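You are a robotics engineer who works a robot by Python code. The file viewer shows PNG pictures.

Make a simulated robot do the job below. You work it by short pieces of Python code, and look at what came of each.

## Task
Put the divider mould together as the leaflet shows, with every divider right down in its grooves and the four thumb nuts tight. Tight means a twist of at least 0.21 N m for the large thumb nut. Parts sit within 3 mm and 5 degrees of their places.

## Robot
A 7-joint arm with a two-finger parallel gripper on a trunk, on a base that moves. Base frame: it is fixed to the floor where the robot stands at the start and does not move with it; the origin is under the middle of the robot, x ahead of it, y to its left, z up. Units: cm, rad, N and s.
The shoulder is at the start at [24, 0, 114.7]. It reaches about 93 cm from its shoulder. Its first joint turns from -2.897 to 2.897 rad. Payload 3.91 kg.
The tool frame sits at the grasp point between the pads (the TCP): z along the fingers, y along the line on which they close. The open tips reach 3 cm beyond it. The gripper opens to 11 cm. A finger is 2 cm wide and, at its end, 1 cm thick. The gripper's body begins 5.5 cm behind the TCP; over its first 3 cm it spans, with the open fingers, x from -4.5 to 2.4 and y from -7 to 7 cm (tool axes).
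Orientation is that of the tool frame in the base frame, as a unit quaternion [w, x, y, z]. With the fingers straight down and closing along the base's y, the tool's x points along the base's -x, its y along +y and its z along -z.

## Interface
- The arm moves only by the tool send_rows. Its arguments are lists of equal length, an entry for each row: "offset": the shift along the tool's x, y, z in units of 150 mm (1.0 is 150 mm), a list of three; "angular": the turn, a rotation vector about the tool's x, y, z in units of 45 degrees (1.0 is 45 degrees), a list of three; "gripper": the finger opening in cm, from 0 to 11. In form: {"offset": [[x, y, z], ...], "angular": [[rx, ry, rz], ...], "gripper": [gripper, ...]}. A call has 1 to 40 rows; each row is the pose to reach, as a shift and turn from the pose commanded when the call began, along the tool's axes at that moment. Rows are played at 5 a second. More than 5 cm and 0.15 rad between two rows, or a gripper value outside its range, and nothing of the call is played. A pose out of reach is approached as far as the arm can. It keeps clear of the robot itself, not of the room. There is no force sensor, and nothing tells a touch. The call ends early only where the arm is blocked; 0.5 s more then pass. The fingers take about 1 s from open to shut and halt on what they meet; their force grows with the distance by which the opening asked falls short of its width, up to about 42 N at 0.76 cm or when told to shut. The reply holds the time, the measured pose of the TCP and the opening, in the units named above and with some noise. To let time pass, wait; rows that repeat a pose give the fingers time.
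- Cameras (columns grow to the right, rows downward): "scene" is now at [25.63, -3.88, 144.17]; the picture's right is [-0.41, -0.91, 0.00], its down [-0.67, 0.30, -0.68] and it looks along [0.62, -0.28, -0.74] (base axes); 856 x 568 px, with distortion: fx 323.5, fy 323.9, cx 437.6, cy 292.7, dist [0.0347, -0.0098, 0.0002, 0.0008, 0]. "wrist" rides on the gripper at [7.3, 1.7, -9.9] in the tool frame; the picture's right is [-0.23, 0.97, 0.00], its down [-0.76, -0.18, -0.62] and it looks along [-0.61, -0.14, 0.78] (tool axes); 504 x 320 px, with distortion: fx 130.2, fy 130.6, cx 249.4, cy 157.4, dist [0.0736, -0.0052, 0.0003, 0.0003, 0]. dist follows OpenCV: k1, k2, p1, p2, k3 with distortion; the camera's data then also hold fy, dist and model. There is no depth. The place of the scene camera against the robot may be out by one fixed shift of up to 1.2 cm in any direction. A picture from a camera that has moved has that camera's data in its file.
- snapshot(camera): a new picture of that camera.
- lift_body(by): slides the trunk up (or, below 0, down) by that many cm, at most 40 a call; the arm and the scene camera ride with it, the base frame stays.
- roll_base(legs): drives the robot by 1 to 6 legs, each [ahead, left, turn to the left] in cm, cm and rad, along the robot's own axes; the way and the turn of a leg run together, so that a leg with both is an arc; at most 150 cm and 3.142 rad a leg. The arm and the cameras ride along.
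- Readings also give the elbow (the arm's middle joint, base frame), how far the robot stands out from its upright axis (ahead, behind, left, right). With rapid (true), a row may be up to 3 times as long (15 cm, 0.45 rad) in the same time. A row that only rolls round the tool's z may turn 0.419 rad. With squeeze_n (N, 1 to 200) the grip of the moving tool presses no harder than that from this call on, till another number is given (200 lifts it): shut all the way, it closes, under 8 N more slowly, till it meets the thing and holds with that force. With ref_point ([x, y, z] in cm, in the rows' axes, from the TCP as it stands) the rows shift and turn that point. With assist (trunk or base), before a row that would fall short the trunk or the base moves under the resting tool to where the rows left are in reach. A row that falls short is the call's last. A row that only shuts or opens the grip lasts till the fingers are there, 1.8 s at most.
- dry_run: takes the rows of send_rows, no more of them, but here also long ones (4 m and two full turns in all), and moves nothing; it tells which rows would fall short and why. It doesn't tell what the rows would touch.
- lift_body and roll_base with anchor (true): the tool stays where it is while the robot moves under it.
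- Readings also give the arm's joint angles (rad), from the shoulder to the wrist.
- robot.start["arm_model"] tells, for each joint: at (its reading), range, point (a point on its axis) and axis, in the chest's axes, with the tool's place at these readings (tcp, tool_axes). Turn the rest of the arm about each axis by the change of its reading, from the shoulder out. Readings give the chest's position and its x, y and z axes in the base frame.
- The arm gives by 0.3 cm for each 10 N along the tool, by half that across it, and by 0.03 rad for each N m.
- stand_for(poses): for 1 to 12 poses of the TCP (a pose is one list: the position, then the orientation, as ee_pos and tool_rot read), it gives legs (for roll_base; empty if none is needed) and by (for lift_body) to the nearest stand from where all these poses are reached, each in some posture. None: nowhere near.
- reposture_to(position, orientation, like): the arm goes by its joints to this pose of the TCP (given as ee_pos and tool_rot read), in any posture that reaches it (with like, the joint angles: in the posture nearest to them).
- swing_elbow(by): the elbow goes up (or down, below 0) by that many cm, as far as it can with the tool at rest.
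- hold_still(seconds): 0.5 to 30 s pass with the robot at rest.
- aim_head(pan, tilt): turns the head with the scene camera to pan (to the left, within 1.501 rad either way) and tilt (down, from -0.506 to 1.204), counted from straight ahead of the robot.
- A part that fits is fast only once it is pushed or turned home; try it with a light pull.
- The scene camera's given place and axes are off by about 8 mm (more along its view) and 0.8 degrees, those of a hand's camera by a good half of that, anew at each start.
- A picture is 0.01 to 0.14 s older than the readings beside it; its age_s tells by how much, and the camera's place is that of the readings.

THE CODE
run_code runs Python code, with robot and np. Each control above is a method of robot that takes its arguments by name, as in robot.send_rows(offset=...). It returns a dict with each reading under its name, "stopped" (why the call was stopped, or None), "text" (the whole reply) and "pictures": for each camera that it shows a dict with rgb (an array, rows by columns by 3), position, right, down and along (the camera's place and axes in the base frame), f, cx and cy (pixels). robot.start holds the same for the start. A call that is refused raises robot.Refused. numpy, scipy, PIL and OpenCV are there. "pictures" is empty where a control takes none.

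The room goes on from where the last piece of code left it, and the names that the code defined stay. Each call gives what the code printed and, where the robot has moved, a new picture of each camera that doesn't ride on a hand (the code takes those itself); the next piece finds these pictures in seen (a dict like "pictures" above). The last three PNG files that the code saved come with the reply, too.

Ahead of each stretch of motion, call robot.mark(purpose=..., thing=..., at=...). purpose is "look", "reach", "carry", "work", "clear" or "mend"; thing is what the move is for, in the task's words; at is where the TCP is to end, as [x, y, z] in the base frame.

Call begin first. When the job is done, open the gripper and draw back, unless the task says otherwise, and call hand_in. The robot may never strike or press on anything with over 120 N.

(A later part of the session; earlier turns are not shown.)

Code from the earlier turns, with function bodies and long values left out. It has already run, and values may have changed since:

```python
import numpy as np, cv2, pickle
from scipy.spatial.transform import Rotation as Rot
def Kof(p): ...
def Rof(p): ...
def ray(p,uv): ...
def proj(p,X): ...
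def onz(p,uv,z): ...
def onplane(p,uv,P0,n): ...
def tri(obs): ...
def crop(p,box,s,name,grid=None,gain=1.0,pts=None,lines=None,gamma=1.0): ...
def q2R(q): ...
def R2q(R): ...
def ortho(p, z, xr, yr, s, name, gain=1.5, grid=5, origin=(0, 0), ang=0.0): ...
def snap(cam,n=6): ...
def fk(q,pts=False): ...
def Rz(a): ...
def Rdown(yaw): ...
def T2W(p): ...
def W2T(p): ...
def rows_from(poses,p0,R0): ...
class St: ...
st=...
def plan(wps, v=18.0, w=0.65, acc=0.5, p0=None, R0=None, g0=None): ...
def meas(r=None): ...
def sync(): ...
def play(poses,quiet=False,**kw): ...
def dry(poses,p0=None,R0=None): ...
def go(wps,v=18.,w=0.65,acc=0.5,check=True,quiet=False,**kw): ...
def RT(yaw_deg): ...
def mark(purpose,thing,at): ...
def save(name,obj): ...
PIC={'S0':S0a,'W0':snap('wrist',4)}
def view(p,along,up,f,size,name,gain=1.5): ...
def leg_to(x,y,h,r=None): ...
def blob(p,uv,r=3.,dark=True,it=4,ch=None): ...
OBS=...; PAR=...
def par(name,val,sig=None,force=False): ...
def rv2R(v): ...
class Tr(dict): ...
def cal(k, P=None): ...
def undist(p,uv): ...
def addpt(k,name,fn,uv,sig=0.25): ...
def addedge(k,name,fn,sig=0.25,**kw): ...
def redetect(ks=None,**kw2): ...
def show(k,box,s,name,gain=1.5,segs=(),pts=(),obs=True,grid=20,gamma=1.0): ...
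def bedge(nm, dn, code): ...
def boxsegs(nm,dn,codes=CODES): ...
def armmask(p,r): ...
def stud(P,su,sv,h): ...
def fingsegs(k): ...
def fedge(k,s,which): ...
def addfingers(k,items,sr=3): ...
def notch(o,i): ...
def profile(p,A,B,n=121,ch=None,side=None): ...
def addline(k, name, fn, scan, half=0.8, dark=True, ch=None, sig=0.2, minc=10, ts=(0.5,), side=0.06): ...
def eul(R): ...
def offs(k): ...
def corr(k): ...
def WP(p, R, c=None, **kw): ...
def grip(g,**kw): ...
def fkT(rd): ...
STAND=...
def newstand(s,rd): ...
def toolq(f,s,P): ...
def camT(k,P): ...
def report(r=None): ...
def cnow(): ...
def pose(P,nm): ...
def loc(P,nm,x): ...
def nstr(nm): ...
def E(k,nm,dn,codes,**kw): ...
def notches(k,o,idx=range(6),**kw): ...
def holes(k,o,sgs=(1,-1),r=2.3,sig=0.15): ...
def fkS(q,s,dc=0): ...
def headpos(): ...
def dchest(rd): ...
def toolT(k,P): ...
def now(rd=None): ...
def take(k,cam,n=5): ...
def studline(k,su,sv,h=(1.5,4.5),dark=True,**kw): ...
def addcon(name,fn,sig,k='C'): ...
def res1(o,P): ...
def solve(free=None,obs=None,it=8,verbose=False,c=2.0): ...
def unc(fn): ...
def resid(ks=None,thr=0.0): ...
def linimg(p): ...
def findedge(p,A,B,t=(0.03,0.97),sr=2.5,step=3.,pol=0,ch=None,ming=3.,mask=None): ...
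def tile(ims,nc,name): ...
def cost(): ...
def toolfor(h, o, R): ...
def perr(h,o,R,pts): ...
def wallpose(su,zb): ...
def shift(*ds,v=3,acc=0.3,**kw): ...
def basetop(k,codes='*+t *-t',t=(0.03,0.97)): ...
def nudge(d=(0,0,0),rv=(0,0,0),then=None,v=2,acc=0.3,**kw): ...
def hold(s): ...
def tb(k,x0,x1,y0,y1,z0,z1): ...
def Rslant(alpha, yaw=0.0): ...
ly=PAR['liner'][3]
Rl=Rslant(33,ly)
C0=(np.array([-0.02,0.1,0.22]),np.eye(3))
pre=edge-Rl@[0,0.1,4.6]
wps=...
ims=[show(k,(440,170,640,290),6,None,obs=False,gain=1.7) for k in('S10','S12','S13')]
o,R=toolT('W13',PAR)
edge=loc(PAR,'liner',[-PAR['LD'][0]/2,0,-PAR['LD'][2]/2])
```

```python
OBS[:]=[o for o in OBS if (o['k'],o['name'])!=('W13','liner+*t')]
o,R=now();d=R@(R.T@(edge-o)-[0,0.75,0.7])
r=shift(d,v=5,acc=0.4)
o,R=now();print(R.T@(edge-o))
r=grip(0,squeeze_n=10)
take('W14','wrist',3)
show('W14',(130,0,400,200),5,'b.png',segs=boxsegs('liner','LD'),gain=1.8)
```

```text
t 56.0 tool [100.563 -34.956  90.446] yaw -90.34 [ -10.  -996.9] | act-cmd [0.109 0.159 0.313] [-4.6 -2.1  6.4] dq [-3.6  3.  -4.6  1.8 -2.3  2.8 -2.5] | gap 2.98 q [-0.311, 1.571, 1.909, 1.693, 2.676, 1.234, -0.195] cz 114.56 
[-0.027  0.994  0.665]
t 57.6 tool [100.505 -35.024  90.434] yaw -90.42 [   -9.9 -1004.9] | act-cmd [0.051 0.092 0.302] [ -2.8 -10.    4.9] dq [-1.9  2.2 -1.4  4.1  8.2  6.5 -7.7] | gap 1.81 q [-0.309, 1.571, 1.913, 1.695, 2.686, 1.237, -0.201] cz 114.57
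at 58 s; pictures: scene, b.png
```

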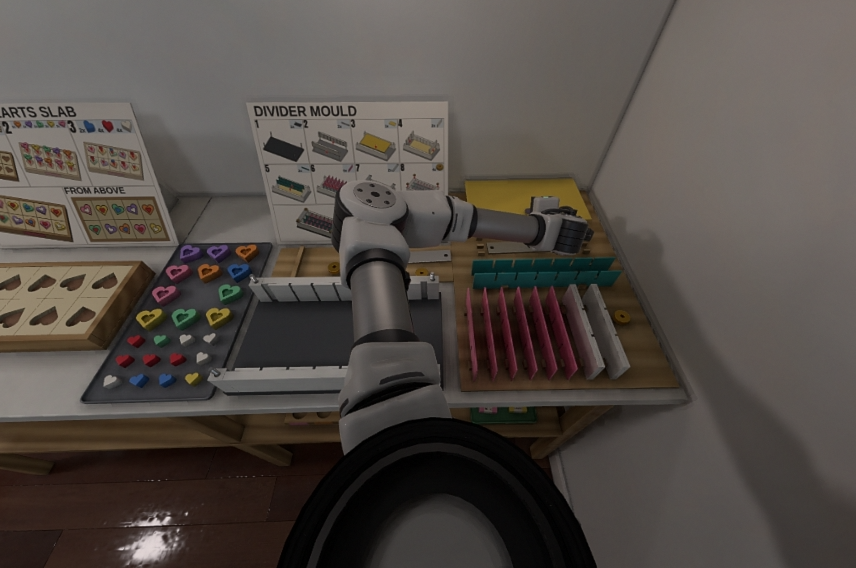

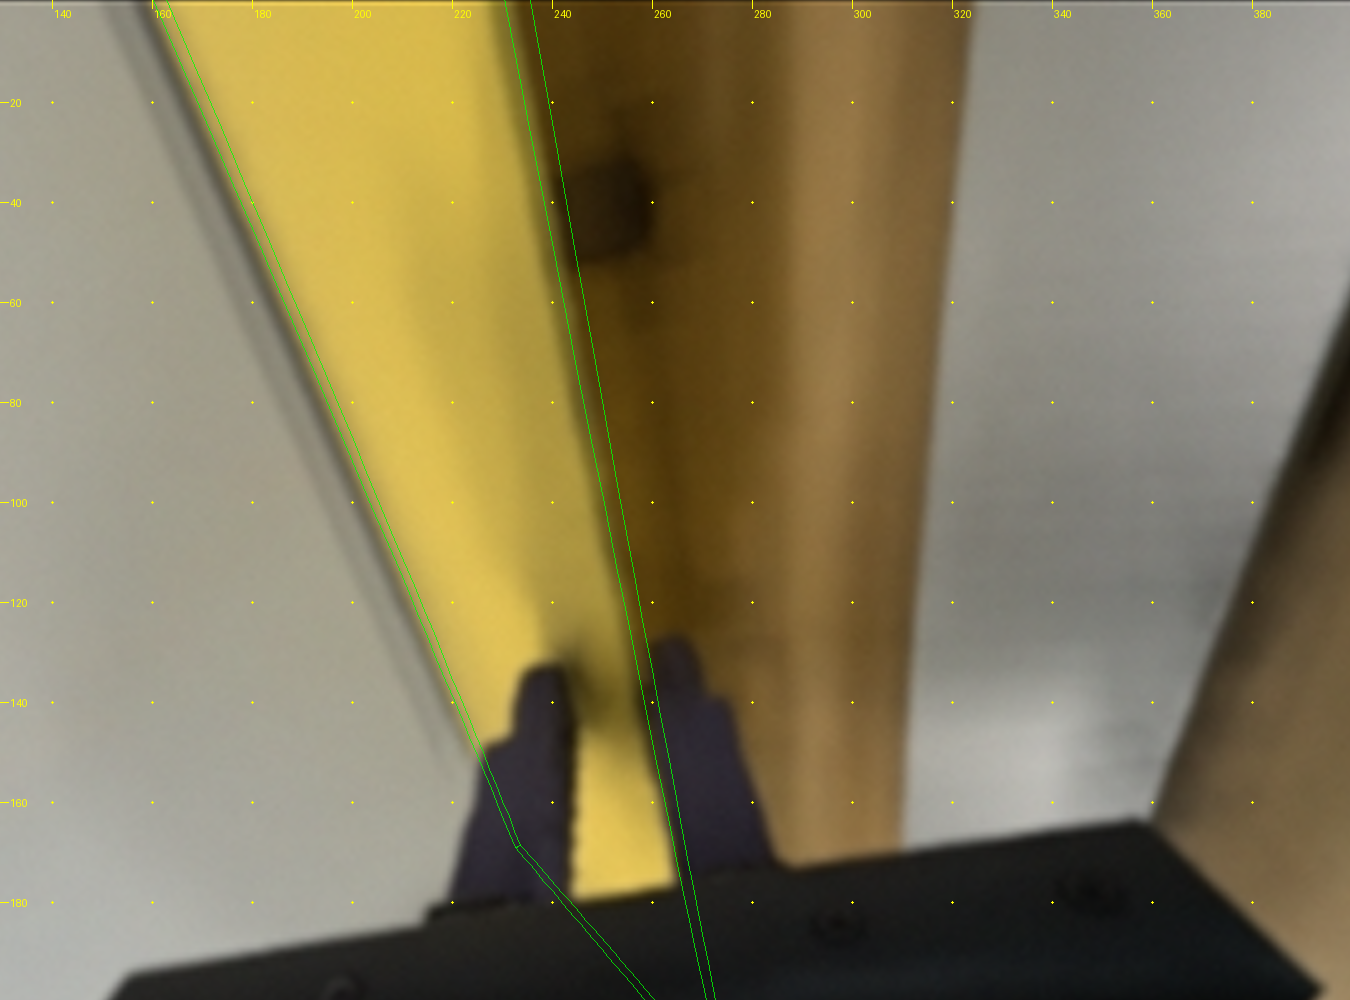

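```python
o,R=now();c=cnow();c=(c[0],np.eye(3))
mark('carry','liner',T2W([66,7.2,94]))
wps=[WP(o+[-0.3,0,2.3],Rslant(30,ly),c,r=1.5),WP(o+[-1.5,0,5.6],Rslant(26,ly),c)]
r=go(wps,v=4,squeeze_n=14)
take('W15','wrist',3)
show('W15',(130,0,400,200),5,'b.png',gain=1.8)
```

```text
t 60.4 tool [ 98.898 -35.094  95.853] yaw -90.50 [  -10.4 -1122.8] | act-cmd [-0.056  0.021  0.121] [-0.8 -5.8  3.6] dq [ 0.5  0.6  0.1  2.8  4.7  7.1 -4.8] | gap 0.52 q [-0.335, 1.635, 1.881, 1.815, 2.752, 1.34, -0.244] cz 114.57
at 60 s; pictures: scene, b.png
```

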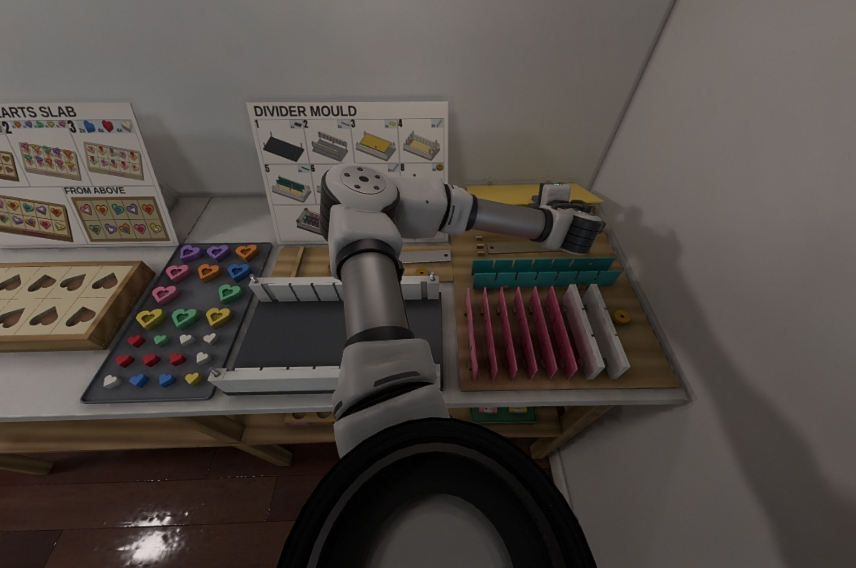

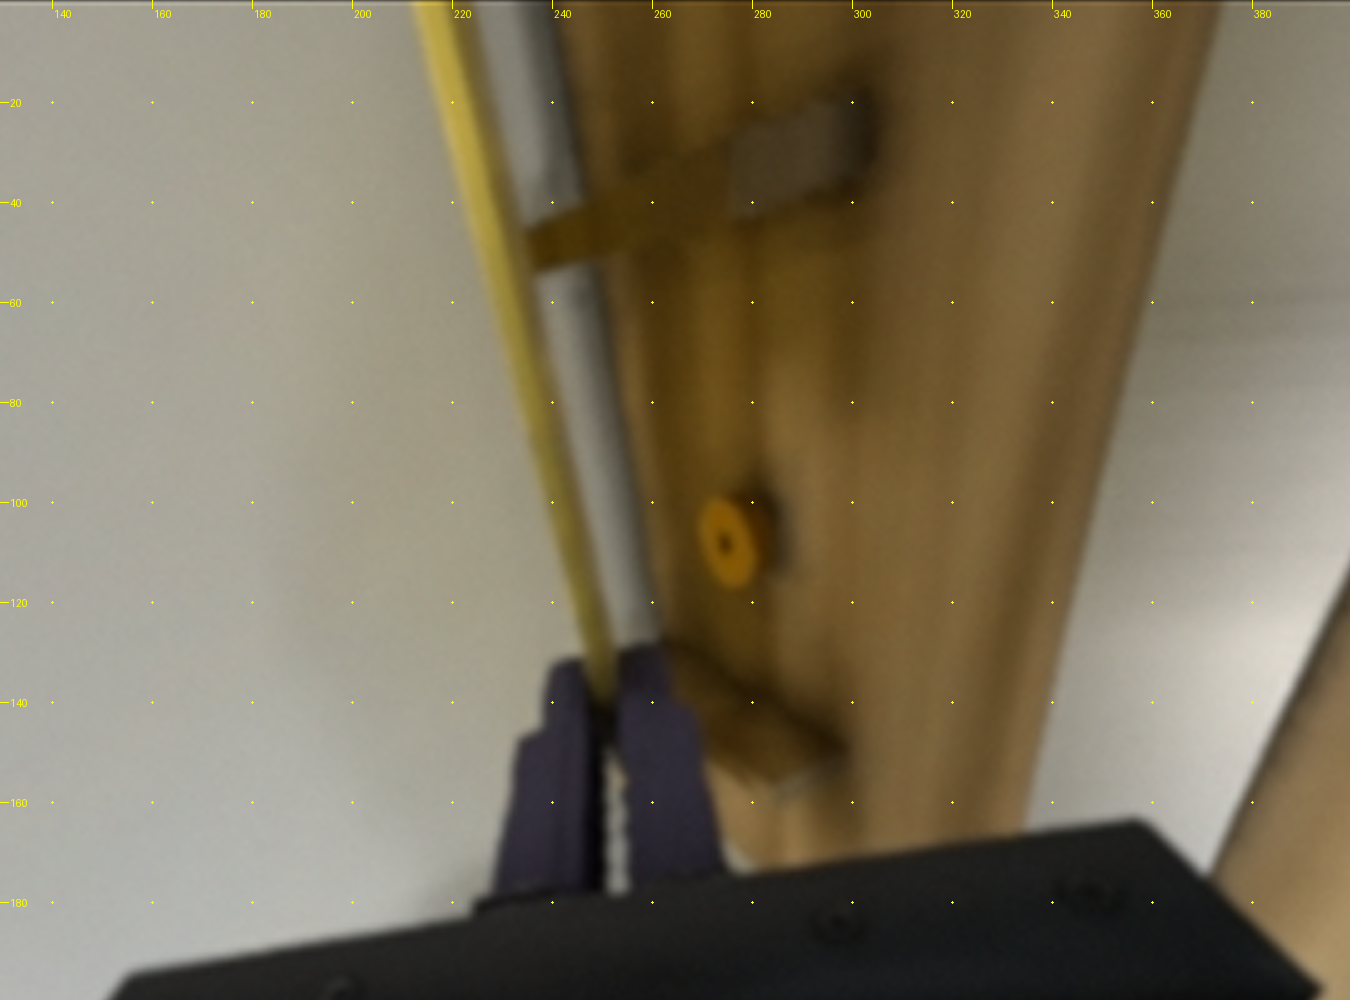

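```python
par('nutD',onz(cal('W15'),blob(PIC['W15'],(274.5,108),2.5),PAR['nutB'][2]));print('nutD',PAR['nutD'])
o,R=now();c=cnow();c=(c[0],np.eye(3))
wps=[WP(o+[-0.7,0,3],Rslant(26,ly),c,r=2,v=6),WP([95,-34.5,105],Rslant(26,ly),c,r=3),WP([88,-31,106],Rslant(26,ly),c)]
r=go(wps,v=12,squeeze_n=200)
take('W16','wrist',3);take('S16','scene',4)
show('W16',(130,0,400,200),5,'b.png',gain=1.8)
by=PAR['base'][3]
for du,dv in [(12,0),(15,0),(12,-5),(12,5),(18,0),(16,6)]:
    off=np.array([du,dv,0.]);o,R=now()
    wps=[WP(off+[70,-10,106],Rslant(26,by),c,r=5),WP(off+[63,7,104],Rslant(26,by),c,r=2),WP(off+[65,7.2,94],Rslant(25,by),c),WP(off+[61.5,7.2,95.6],Rslant(25,by),c)]
    print(du,dv,dry(plan(wps)))
```

```text
nutD [108.259 -34.539  86.976]
t 63.3 tool [ 88.102 -30.786 106.026] yaw -90.46 [   -8.8 -1114.9] | act-cmd [0.046 0.235 0.147] [0.2 2.1 4.2] dq [-6.   2.1 -4.7  1.  -6.3  0.   2.5] | gap 0.32 q [-0.527, 1.806, 1.676, 2.248, 2.552, 1.571, -0.253] cz 114.56 
12 0 would fall short: row 6, 7, 8, 9, 10, 11, 12, 13, 14, 15, 16, 17, 18 (row 6: joint 4 at its end (1 is at the shoulder); short by 0.5 cm and 0.0 rad; the last pose is in reach with the trunk moved by -25.0 cm; with assist the robot looks for a place from which the rows are in reach)
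15 0 would fall short: row 9, 10, 11, 12, 13, 14 (row 9: joint 4 at its end (1 is at the shoulder); short by 3.2 cm and 0.0 rad; another posture of the arm reaches the last pose; with assist the robot looks for a place from which the rows are in reach)
12 -5 would fall short: row 6, 7, 8, 9, 10, 11, 12, 13, 14, 15, 16, 17 (row 6: joint 4 at its end (1 is at the shoulder); short by 2.1 cm and 0.0 rad; the last pose is in reach with the trunk moved by -30.0 cm; with assist the robot looks for a place from which the rows are in reach)
12 5 would fall short: row 7, 8, 9, 10, 11, 12, 13, 14, 15, 16, 17, 18, 19 (row 7: joint 4 at its end (1 is at the shoulder); short by 2.6 cm and 0.0 rad; another posture of the arm reaches the last pose; with assist the robot looks for a place from which the rows are in reach)
18 0 every row is in reach
16 6 every row is in reach
at 63 s; pictures: scene, b.png
```

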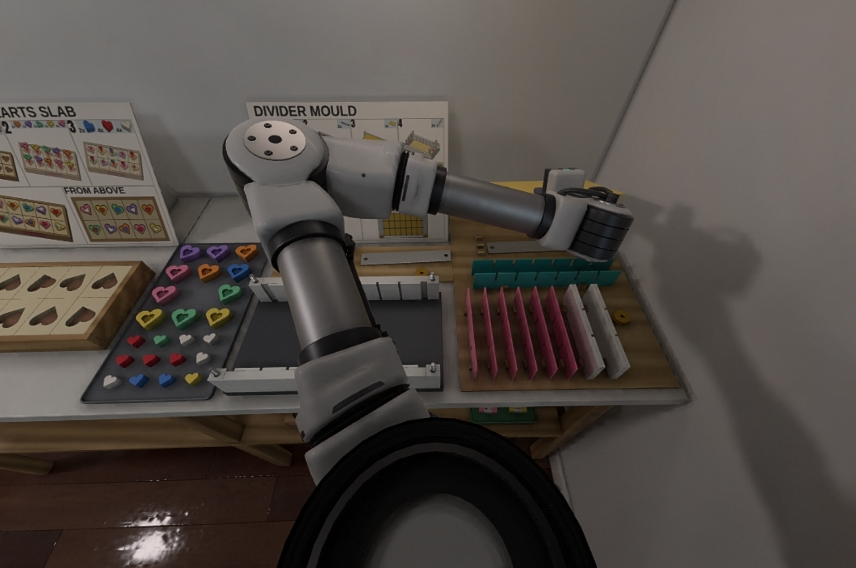

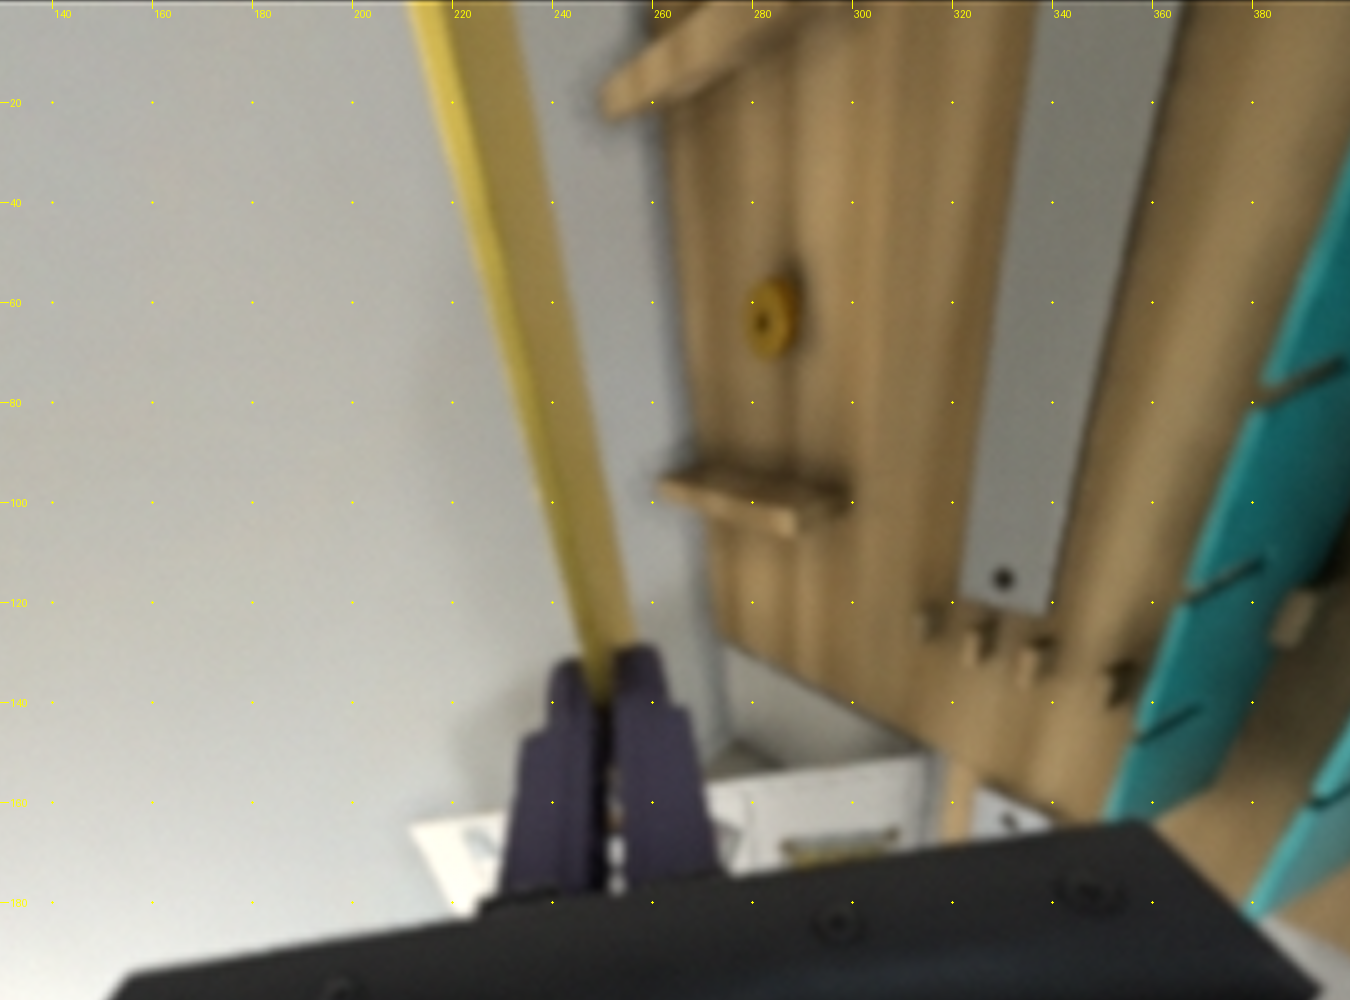

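```python
print('leg behind',onz(cal('W1'),(400,113),0),onz(cal('W10'),(430,50),0))
addpt('W15','nutD',lambda P:P['nutD'],blob(PIC['W15'],(274.5,108),2.5));addpt('W16','nutD',lambda P:P['nutD'],blob(PIC['W16'],(281.8,64.2),2.0))
off=np.array([17,4,0.])
wps=[WP(off+[70,-10,106],Rslant(26,by),c,r=5),WP(off+[64,7,104.5],Rslant(26,by),c,r=2),WP(off+[64.4,7.2,94],Rslant(25,by),c),WP(off+[60.5,7.2,96],Rslant(25,by),c)]
print(dry(plan(wps)))
```

```text
leg behind [-45.011  30.716   0.   ] [-46.063  30.956  -0.   ]
every row is in reach
at 63 s; pictures: scene
```

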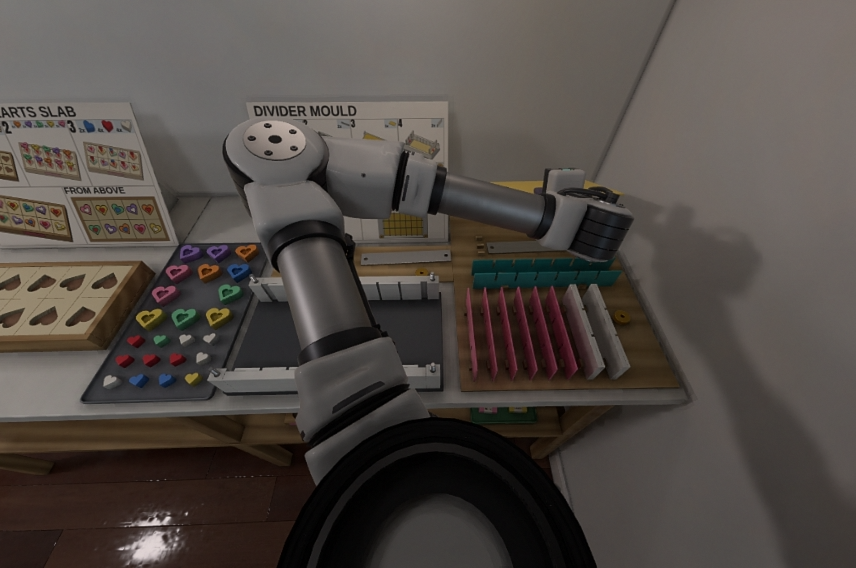

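```python
lib15=r'''
def headpose():
    p=robot.snapshot(camera='scene')['pictures']['scene'];r=W2T(p['right']);return W2T(p['position']),np.arctan2(r[1],r[0])
def roll(leg):
    h0,a0=headpose();dc0=h0-st.head0;s0=st.stand
    r=robot.roll_base(legs=[leg]);print(r['stopped'],r['robot x, y, heading'],r['t'])
    h1,a1=headpose();Rr=Rz(a1-a0);dz=np.array([0,0,h1[2]-h0[2]])
    tf=lambda x:h1-dz+Rr@(x-h0)
    s=max(STAND)+1;C,A=STAND[s0];STAND[s]=(tf(C+dc0)+dz,Rr@A);st.stand=s;st.head0=h1
    par('ch%d'%s,np.r_[Rr@PAR['ch%d'%s0][:3],PAR['ch%d'%s0][3:]],[0.06]*3+[0.0007,0.0007,0.0012],force=True)
    st.p=T2W(tf(W2T(st.p)));st.R=Rr@st.R;st.last=r;report(r);print('shoulder',STAND[s][0]+STAND[s][1]@[10,0,0]);return r
'''
open('lib.py','a').write(lib15); exec(lib15)
r=roll([-17.5,-2.5,0])
c=(np.array([0.0,0.15,0.2]),np.eye(3))
wps=[WP([70,-10,106],Rslant(26,by),c,r=6),WP([64,7.1,105],Rslant(26,by),c,r=2),WP([63.6,7.1,101.5],Rslant(25.5,by),c,v=6)]
r=go(wps,v=16)
take('W17','wrist');take('S17','scene')
show('W17',(0,0,504,320),3,'b.png',segs=boxsegs('wf','LW'),gain=1.7)
show('S17',(180,130,560,380),4.5,'a.png',gain=1.7,segs=boxsegs('wf','LW',['+*t','-*t']))
```

```text
None [-6.22, -11.41, -0.204] 65.3
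t 65.3 tool [ 70.138 -33.228 105.981] yaw -90.31 [   -5.6 -1113. ] | act-cmd [0.028 0.245 0.101] [0.5 4.  4.7] dq [-5.9  1.6 -4.7  1.  -7.8  0.2  2.7] | gap 0.32 q [-0.527, 1.806, 1.676, 2.248, 2.55, 1.571, -0.253] cz 114.63 
shoulder [ 20.445 -12.532 114.7  ]
t 69.3 tool [ 63.589   7.053 101.373] yaw -90.88 [  -15.7 -1119.9] | act-cmd [-0.011  0.103  0.073] [1.7 5.7 5.4] dq [ 1.6  7.1 -3.3  0.  -7.4  6.4 -2.5] | gap 0.32 q [-1.874, 1.611, 1.721, 2.421, 2.599, 0.599, 0.475] cz 114.23
at 69 s; pictures: scene, b.png, a.png
```

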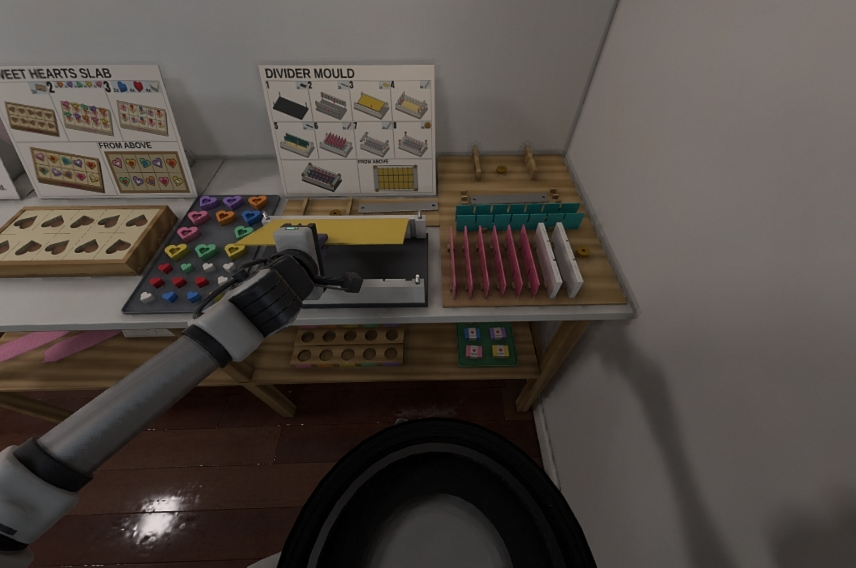

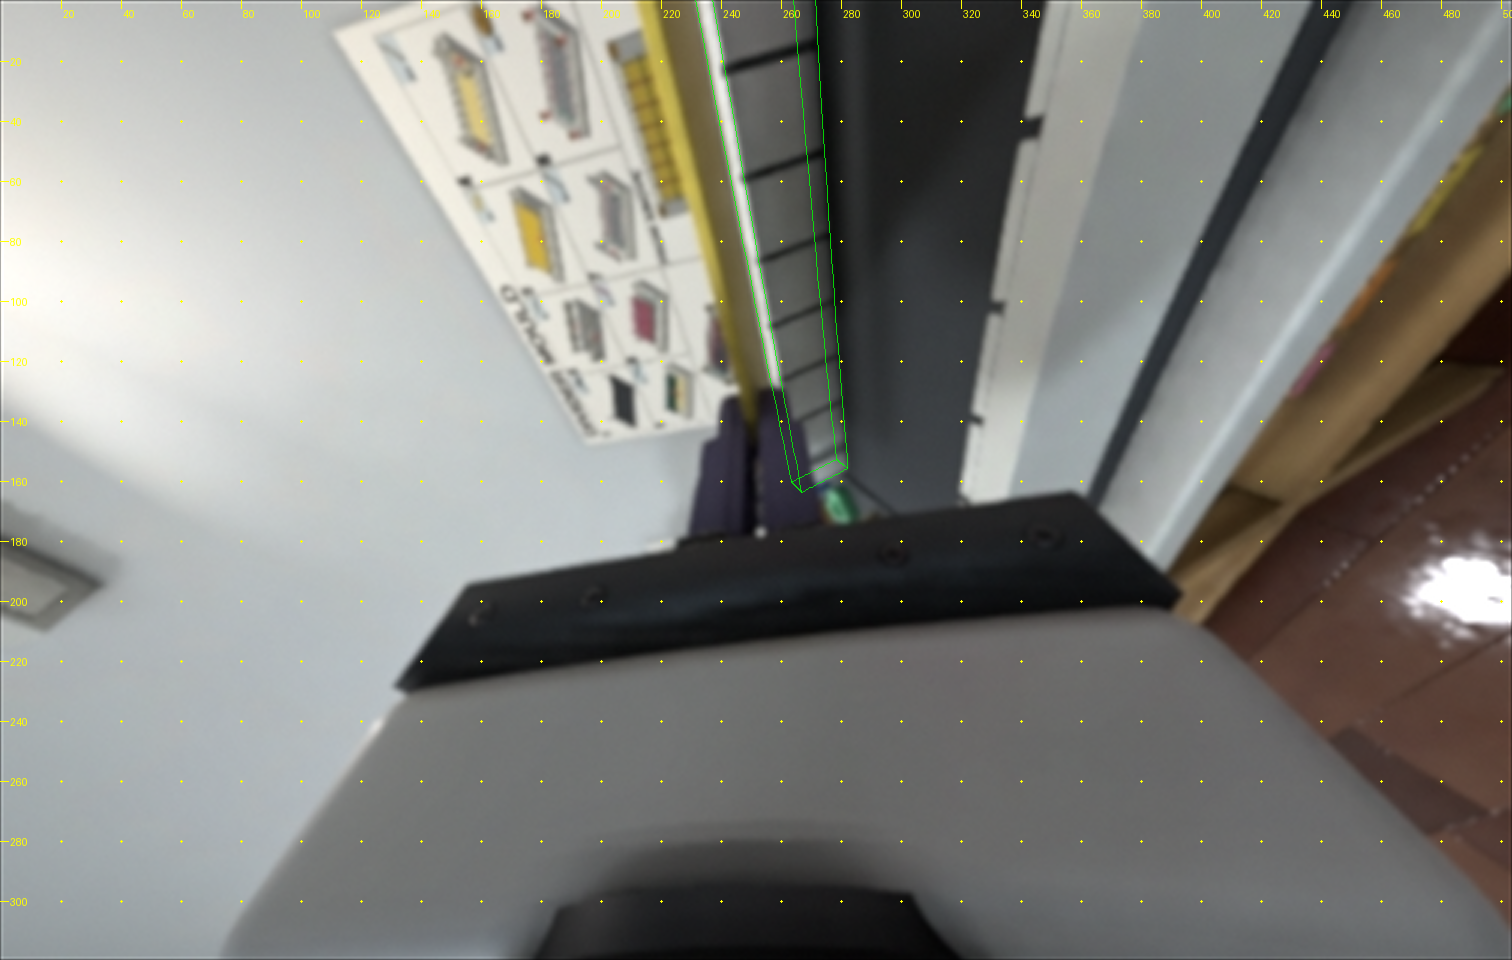

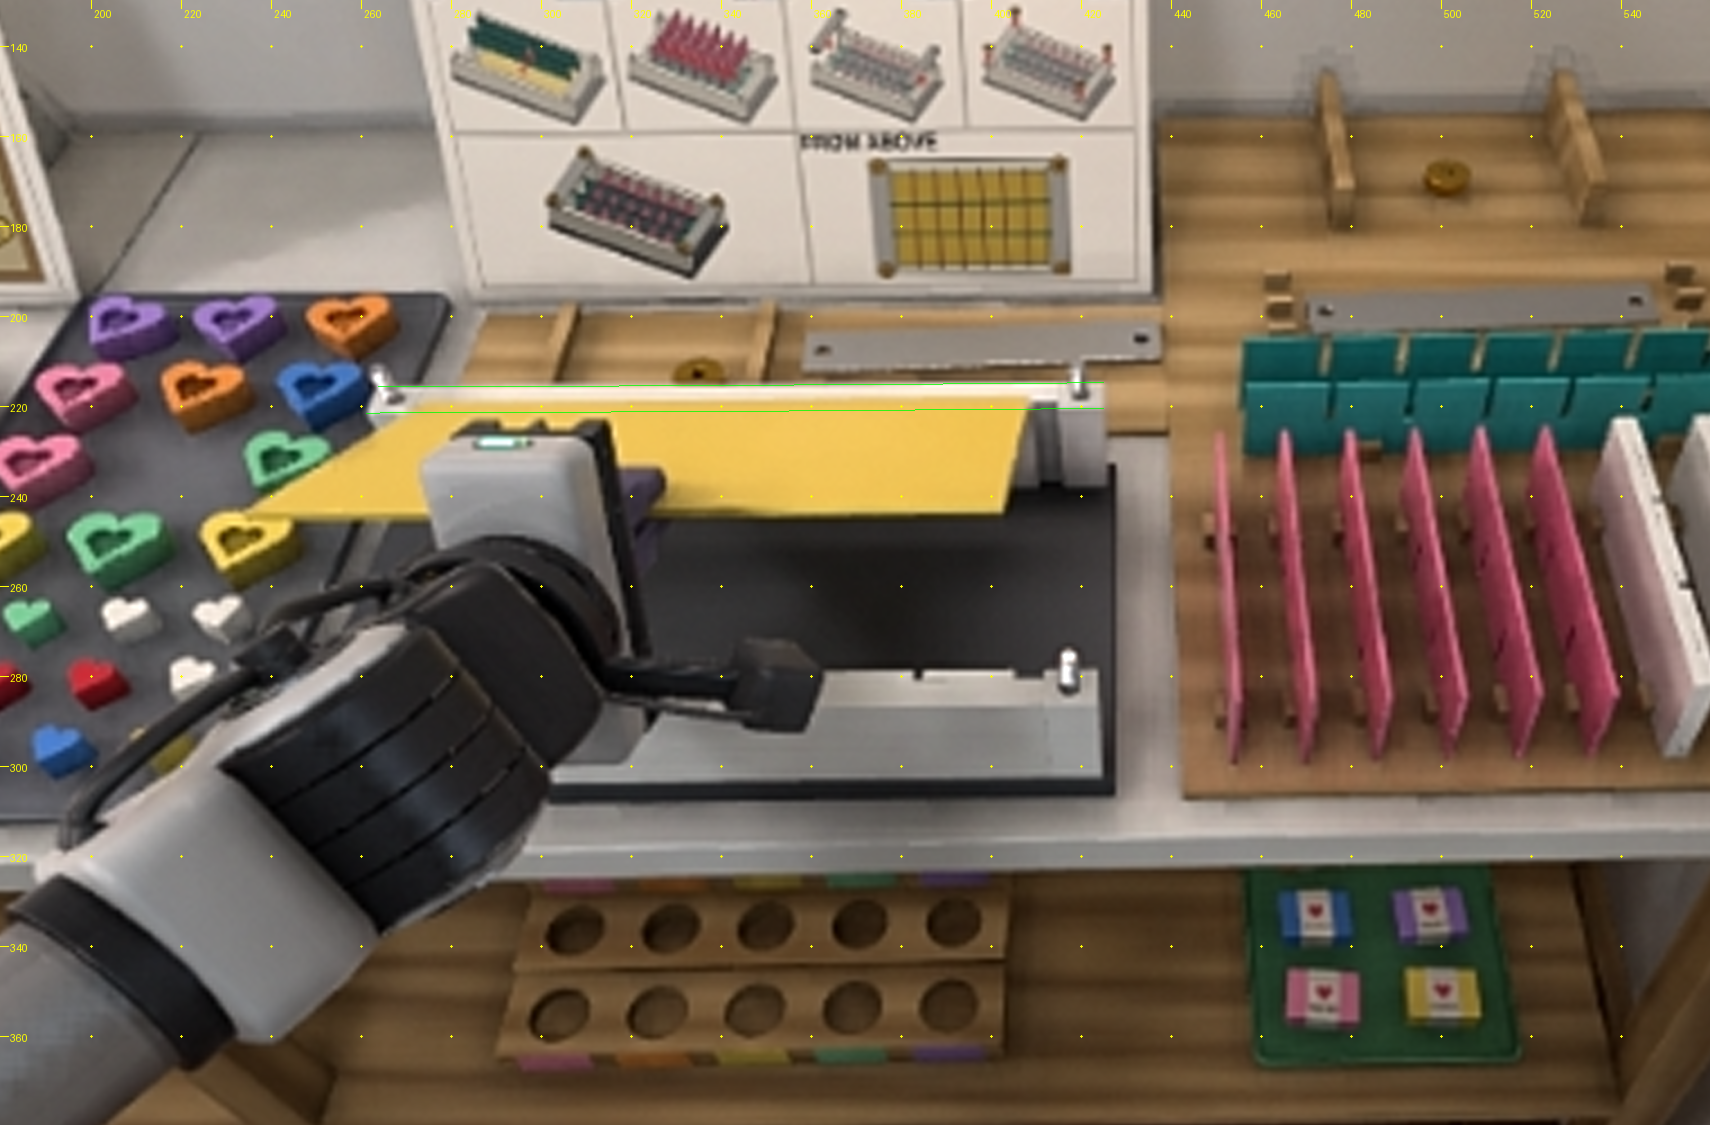

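```python
par('hl',[0.15,0,-8.8,0,0,np.pi/2],[0.03,0.5,0.5,0.05,0.03,0.03],force=True);HL=('W17','hl')
o,R=wallpose(-1,0);par('wn',[o[0],o[1],o[2],PAR['base'][3]+np.pi],[0.2,0.2,1,0.01],force=True)
addcon('wnz',lambda P:P['wn'][2]-P['base'][2]-P['LW'][2],0.01)
for nm in('b1L','b1R','nutD','nutC'): addpt('S17',nm,(lambda P,nm=nm:P[nm]),blob(PIC['S17'],proj(cal('S17'),PAR[nm]),2),0.25)
addcon('nutzD',lambda P:P['nutD'][2]-P['nutB'][2],0.03)
for it in range(3):
    E('S17',HL,'LD','+*t -*b',sr=3,ming=5,ch=[0.5,0.5,-1]);E('S17',HL,'LD','*+t *-t',sr=3,ming=5,ch=[0.5,0.5,-1])
    E('W17',HL,'LD','-*t +*b',sr=2.5,ming=5,ch=[0.5,0.5,-1])
    E('W17','wf','LW','-*t',sr=2,ming=5);notches('W17','wf',minc=6)
    E('W17','wn','LW','-*t +*t +*b',sr=2.5,ming=3);print(notches('W17','wn'))
    E('S17','wn','LW','-*t +*t +*b',sr=2,ming=4);E('S17','wf','LW','+*t',sr=2,ming=4);E('S17','base','BD','-*b',sr=2,ming=6);E('S17','base','BD','*-t',sr=2,ming=6)
    E('S13','wn','LW','-*t +*t +*b',sr=2,ming=4);notches('S13','wn');E('S13','wf','LW','-*t +*t',sr=2,ming=4);notches('S13','wf')
    solve()
solve(verbose=['hl','wn','wf','base','ch2','dW17','dS17','LD']);resid(['W17','S17','S13'])
show('S17',(220,200,440,310),8,'a.png',gain=1.7)
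print(loc(PAR,HL,[[8.35,14.88,-0.3],[8.35,-14.88,-0.3],[-8.35,14.88,-0.3],[-8.35,-14.88,-0.3]]))
```

```text
[None, None, 0.43, 0.4, 0.41, None]
[None, None, 0.44, 0.39, 0.41, None]
[None, None, 0.44, 0.39, 0.41, None]
LD [16.73   29.7621  0.3006] +- [0.054  0.0402 0.0241]
base [71.5501  7.1003 86.9493 -0.0204] +- [0.039  0.0517 0.0633 0.0013]
ch2 [-0.0104  0.0037  0.004  -0.      0.      0.0003] +- [0.0489 0.0512 0.0492 0.0007 0.0006 0.0009]
dS17 [-0.0057  0.0008 -0.006  -0.0001  0.0002  0.0001] +- [0.0265 0.0264 0.0273 0.0004 0.0004 0.0004]
dW17 [-0.0073  0.0025  0.0028 -0.0001  0.0001  0.0001] +- [0.0438 0.045  0.0439 0.0009 0.0009 0.0009]
hl [ 0.167  -0.0414 -9.1648 -0.0044 -0.0034  1.5719] +- [0.02   0.0513 0.1057 0.0056 0.0034 0.0029]
wf [81.1463  6.856  92.4469 -0.0214] +- [0.046  0.0575 0.063  0.002 ]
wn [62.0154  7.3677 92.4444  3.1221] +- [0.042  0.0511 0.0632 0.0018]
S13 liner+*t[-0.03] liner*+t[-0.01] liner*-t[0.07] wn-*t[0.11] wn+*t[0.04] wn+*b[-0.07] wnn0[0.02] wnn1[0.02] wnn2[-0.04] wf-*t[0.02] wf+*t[-0.] wfn4[0.01] wfn5[-0.19]
S17 b1L[0.07 0.22] b1R[ 0.12 -0.08] nutD[-0.28 -0.1 ] nutC[ 0.03 -0.  ] hl+*t[0.04] hl-*b[-0.06] hl*+t[0.03] hl*-t[-0.05] wn-*t[-0.03] wn+*t[0.09] wn+*b[-0.08] wf+*t[0.03] base-*b[-0.05] base*-t[0.04]
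W17 hl-*t[0.04] wf-*t[0.05] wfn0[-0.12] wfn1[-0.] wfn2[0.17] wfn3[0.07] wn-*t[-0.03] wn+*t[0.12] wn+*b[-0.09] wnn2[0.11] wnn3[0.05] wnn4[-0.07]
[[ 79.555  21.623  93.566]
 [ 78.963  -8.131  93.663]
 [ 64.536  21.946 100.86 ]
 [ 63.944  -7.808 100.957]]
at 69 s; pictures: a.png
```

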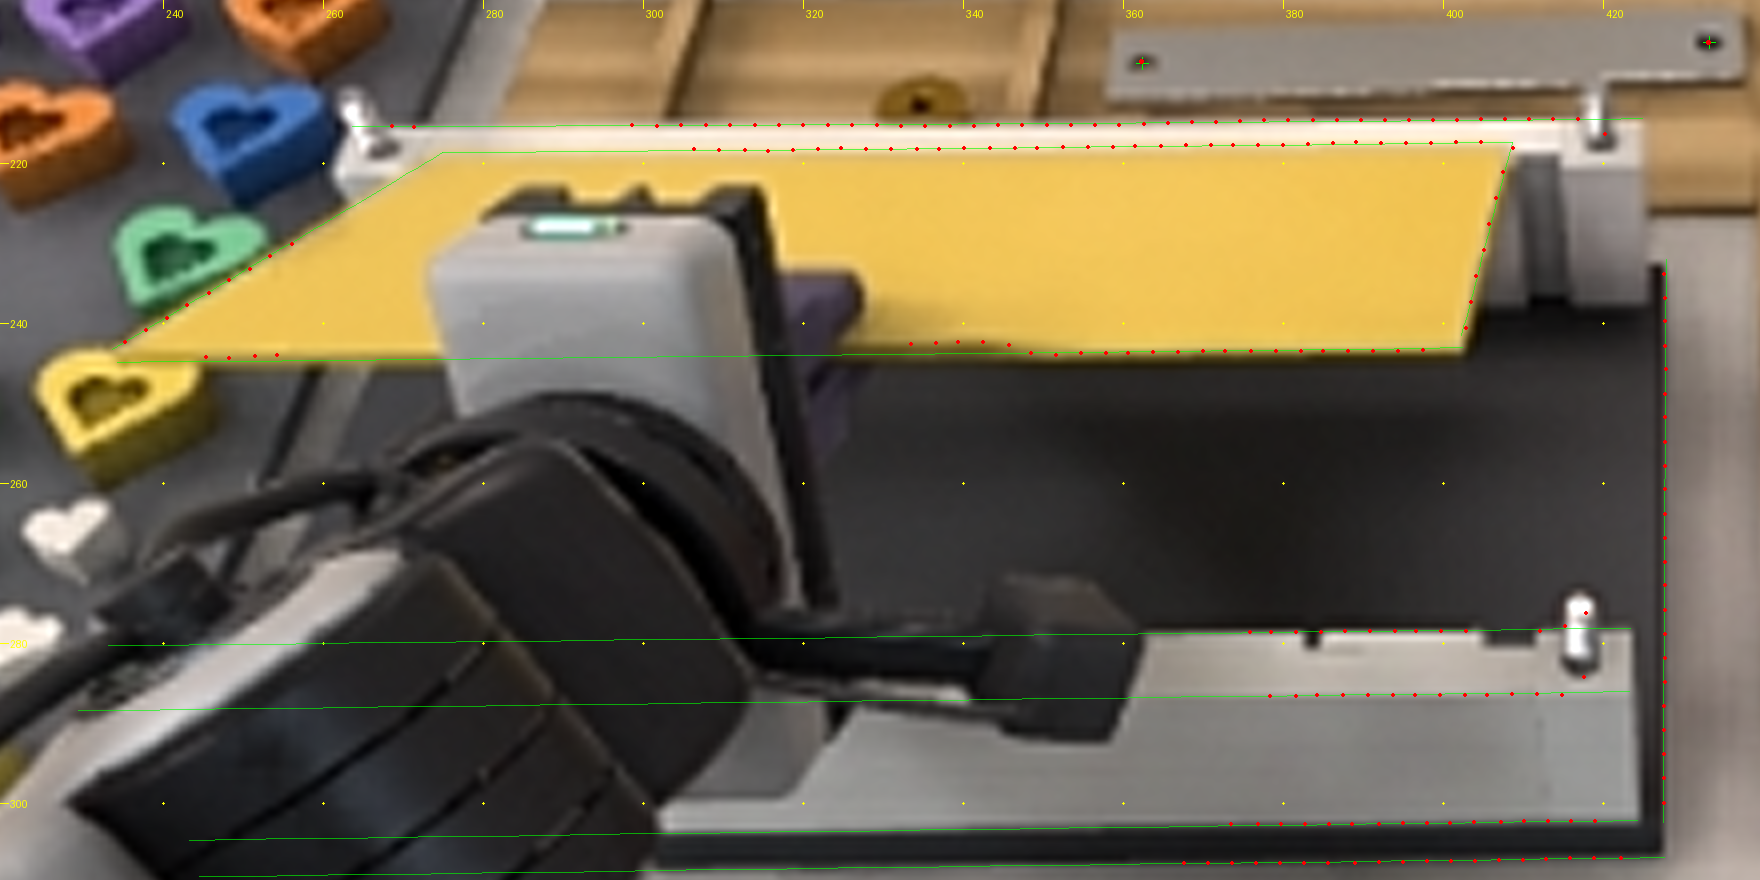

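```python
def mould():
    c=(PAR['wf'][:3]+PAR['wn'][:3])/2;c[2]=PAR['base'][2];return c,(PAR['wf'][3]+PAR['wn'][3]-np.pi)/2
mc,my=mould();print(mc,my)
def linerpose(beta,gap,h):
    R=Rz(my)@rv2R([0,np.radians(beta),0]);e=mc+Rz(my)@[8.57-0.13-gap,0,h]
    return e-R@[PAR['LD'][0]/2,0,-0.3],R
cor=[[8.365,14.88,-0.3],[8.365,-14.88,-0.3],[-8.365,0,-0.3]]
c=(np.array([0.0,0.12,0.12]),Rot.from_rotvec([0,0.003,0.005]).as_matrix())
r=go([WP(*toolfor('hl',*linerpose(25,0.6,2.0)),c,r=1),WP(*toolfor('hl',*linerpose(25,0.25,0.3)),c,v=2.5)],v=6)
print(perr('hl',*linerpose(25,0,0),cor))
take('W18','wrist',3);take('S18','scene',4);HL=('W18','hl')
for it in range(2):
    E('S18',HL,'LD','+*t -*b *+t *-t',sr=2,ming=5,ch=[0.5,0.5,-1])
    E('W18','wf','LW','-*t',sr=2,ming=5);E('W18','wn','LW','-*t +*t +*b',sr=2.5,ming=3);print(notches('W18','wn'))
    E('S18','wn','LW','-*t +*t +*b',sr=2,ming=4);E('S18','wf','LW','+*t -*t',sr=2,ming=4);notches('S18','wf');E('S18','base','BD','-*b',sr=2,ming=6);E('S18','base','BD','*-t',sr=2,ming=6)
    solve()
solve(verbose=['hl','dW18']);resid(['W18','S18']);mc,my=mould()
print((loc(PAR,HL,cor)-mc)@Rz(my))
show('S18',(220,200,440,310),8,'a.png',gain=1.7)
```

```text
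[71.581  7.112 86.949] -0.020437429166191956
t 71.9 tool [63.65   7.33  94.669] yaw -90.81 [  -15.4 -1133.7] | act-cmd [-0.287  0.199  0.02 ] [-4.1  4.8  6.4] dq [-8.6  4.8  0.1  4.6 -7.   2.2 -2.6] | gap 0.32 q [-1.936, 1.262, 1.812, 2.368, 2.644, 0.654, 0.798] cz 114.21 
[[-0.571  0.076  0.111]
 [-0.529  0.075  0.234]
 [-0.538  0.084  0.199]]
[None, None, None, 0.32, 0.4, None]
[None, None, None, 0.32, 0.4, None]
dW18 [-0.0034 -0.0423  0.0082  0.0003  0.0002  0.0001] +- [0.0358 0.035  0.0365 0.0009 0.0009 0.0009]
hl [ 0.1576 -0.0157 -9.2362 -0.0012 -0.0014  1.5758] +- [0.0181 0.0405 0.082  0.0039 0.003  0.0025]
S18 hl+*t[-0.28] hl-*b[0.22] hl*+t[-0.09] hl*-t[-0.] wn-*t[0.06] wn+*t[0.03] wn+*b[-0.07] wf+*t[0.02] wf-*t[-0.01] wfn0[0.05] wfn1[0.01] wfn2[-0.01] wfn3[0.05] wfn4[-0.] wfn5[-0.08] base-*b[-0.02] base*-t[0.07]
W18 wf-*t[-0.07] wn-*t[-0.17] wn+*t[0.09] wn+*b[0.04] wnn3[-0.2] wnn4[0.17]
[[  7.858  14.93    0.098]
 [  7.995 -14.83    0.117]
 [ -7.193  -0.015   7.268]]
at 72 s; pictures: scene, a.png
```

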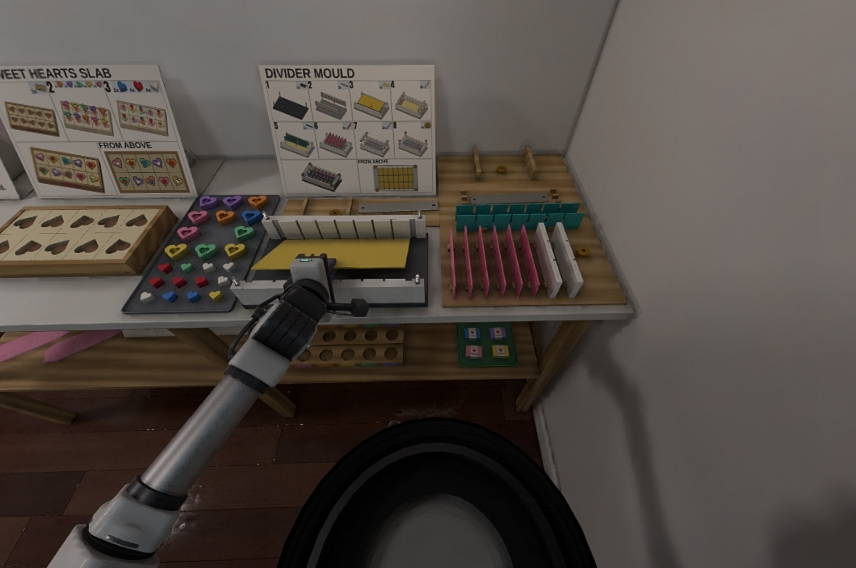

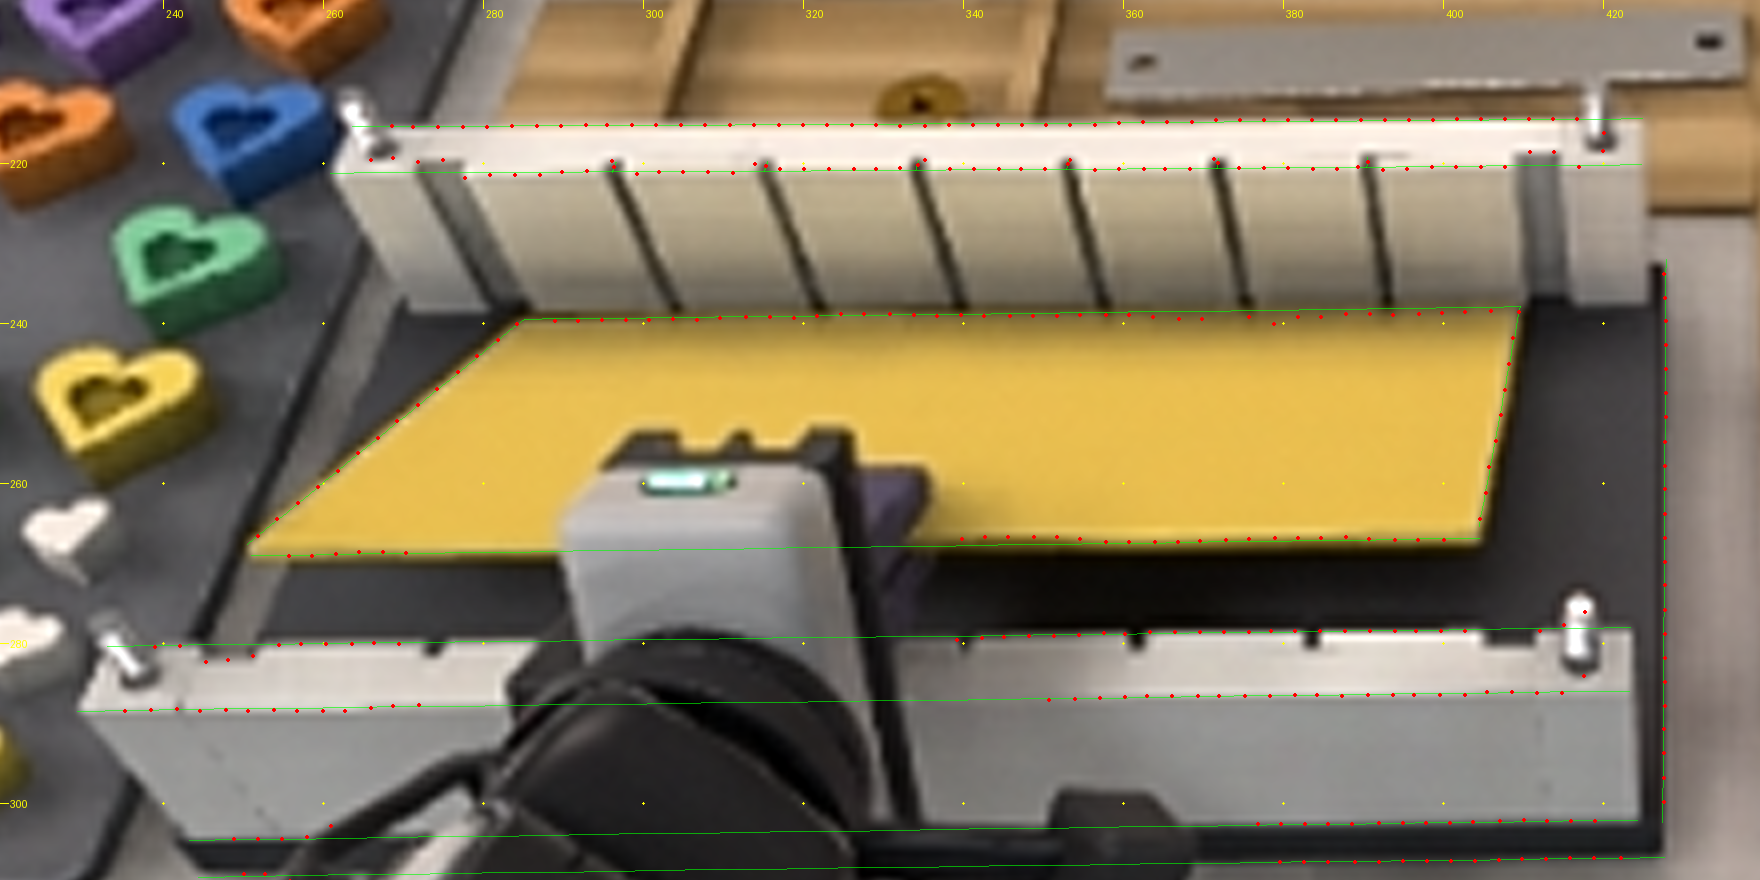

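```python
r=shift([0.40,-0.04,-0.08],v=1.5)
print((loc(PAR,(None,'hl'),cor)-mc)@Rz(my))
c=cnow()
Eo=loc(PAR,(None,'hl'),[-8.365,0,-0.3]);o,R=now();print('edge in tool',R.T@(Eo-o))
ze=(R.T@(Eo-o))[2]
def slantwp(al,g,back=0,drop=0,**kw):
    Rr=Rslant(al,my+0.004);return WP(Eo+Rr@[0,drop,-back]-Rr@[0,g/2,ze],Rr,c,g=g,**kw)
wps=[slantwp(37,2.2,w=0.4),slantwp(52,2.8,back=0.3,drop=0.25,w=0.4),slantwp(55,2.8,back=2.6,drop=0.55,v=3),slantwp(57,2.8,back=7,drop=0.2,v=8)]
print(dry(plan(wps,g0=1.1)))
```

```text
t 72.7 tool [64.039  7.243 94.728] yaw -90.86 [  -16.  -1131.7] | act-cmd [-0.298  0.153  0.158] [-3.4  6.8  5.3] dq [ -6.6   9.2  -3.4   6.9 -12.1   5.2  -3.5] | gap 0.32 q [-1.922, 1.262, 1.805, 2.361, 2.641, 0.66, 0.796] cz 114.21 
[[  8.249  14.903   0.127]
 [  8.357 -14.857   0.142]
 [ -6.804  -0.028   7.321]]
edge in tool [-0.002  0.1    0.87 ]
every row is in reach
at 73 s; pictures: scene
```

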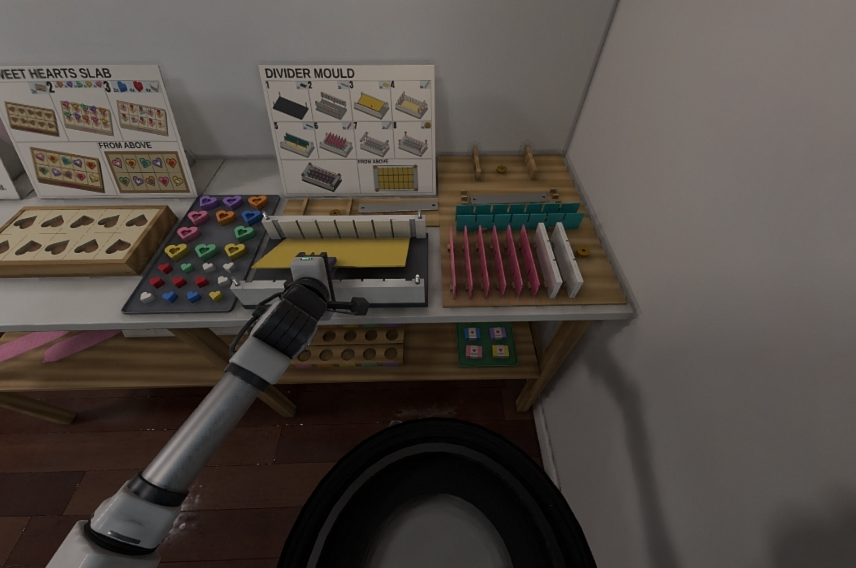

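```python
mark('clear','liner',wps[-1]['p'])
r=play([(st.p+T2W([0.1,0,0.15]),st.R,1.2)],quiet=True);print(r['finger_gap'])
r=go(wps,v=4,check=False)
take('W19','wrist',3);take('S19','scene',5)
show('S19',(220,200,440,310),8,'a.png',gain=1.7,obs=False)
show('W19',(0,0,504,320),3,'b.png',gain=1.7)
```

```text
1.22
t 77.0 tool [ 61.581   7.301 101.547] yaw -90.92 [  -4.4 -583.7] | act-cmd [-0.221  0.166  0.184] [ 1.5 -1.   5.6] dq [-8.6  2.5 -5.1  4.3 -2.3  1.8 -1.6] | gap 2.76 q [-1.742, 1.761, 1.524, 2.288, 1.737, 0.99, 0.934] cz 114.21
at 77 s; pictures: scene, a.png, b.png
```

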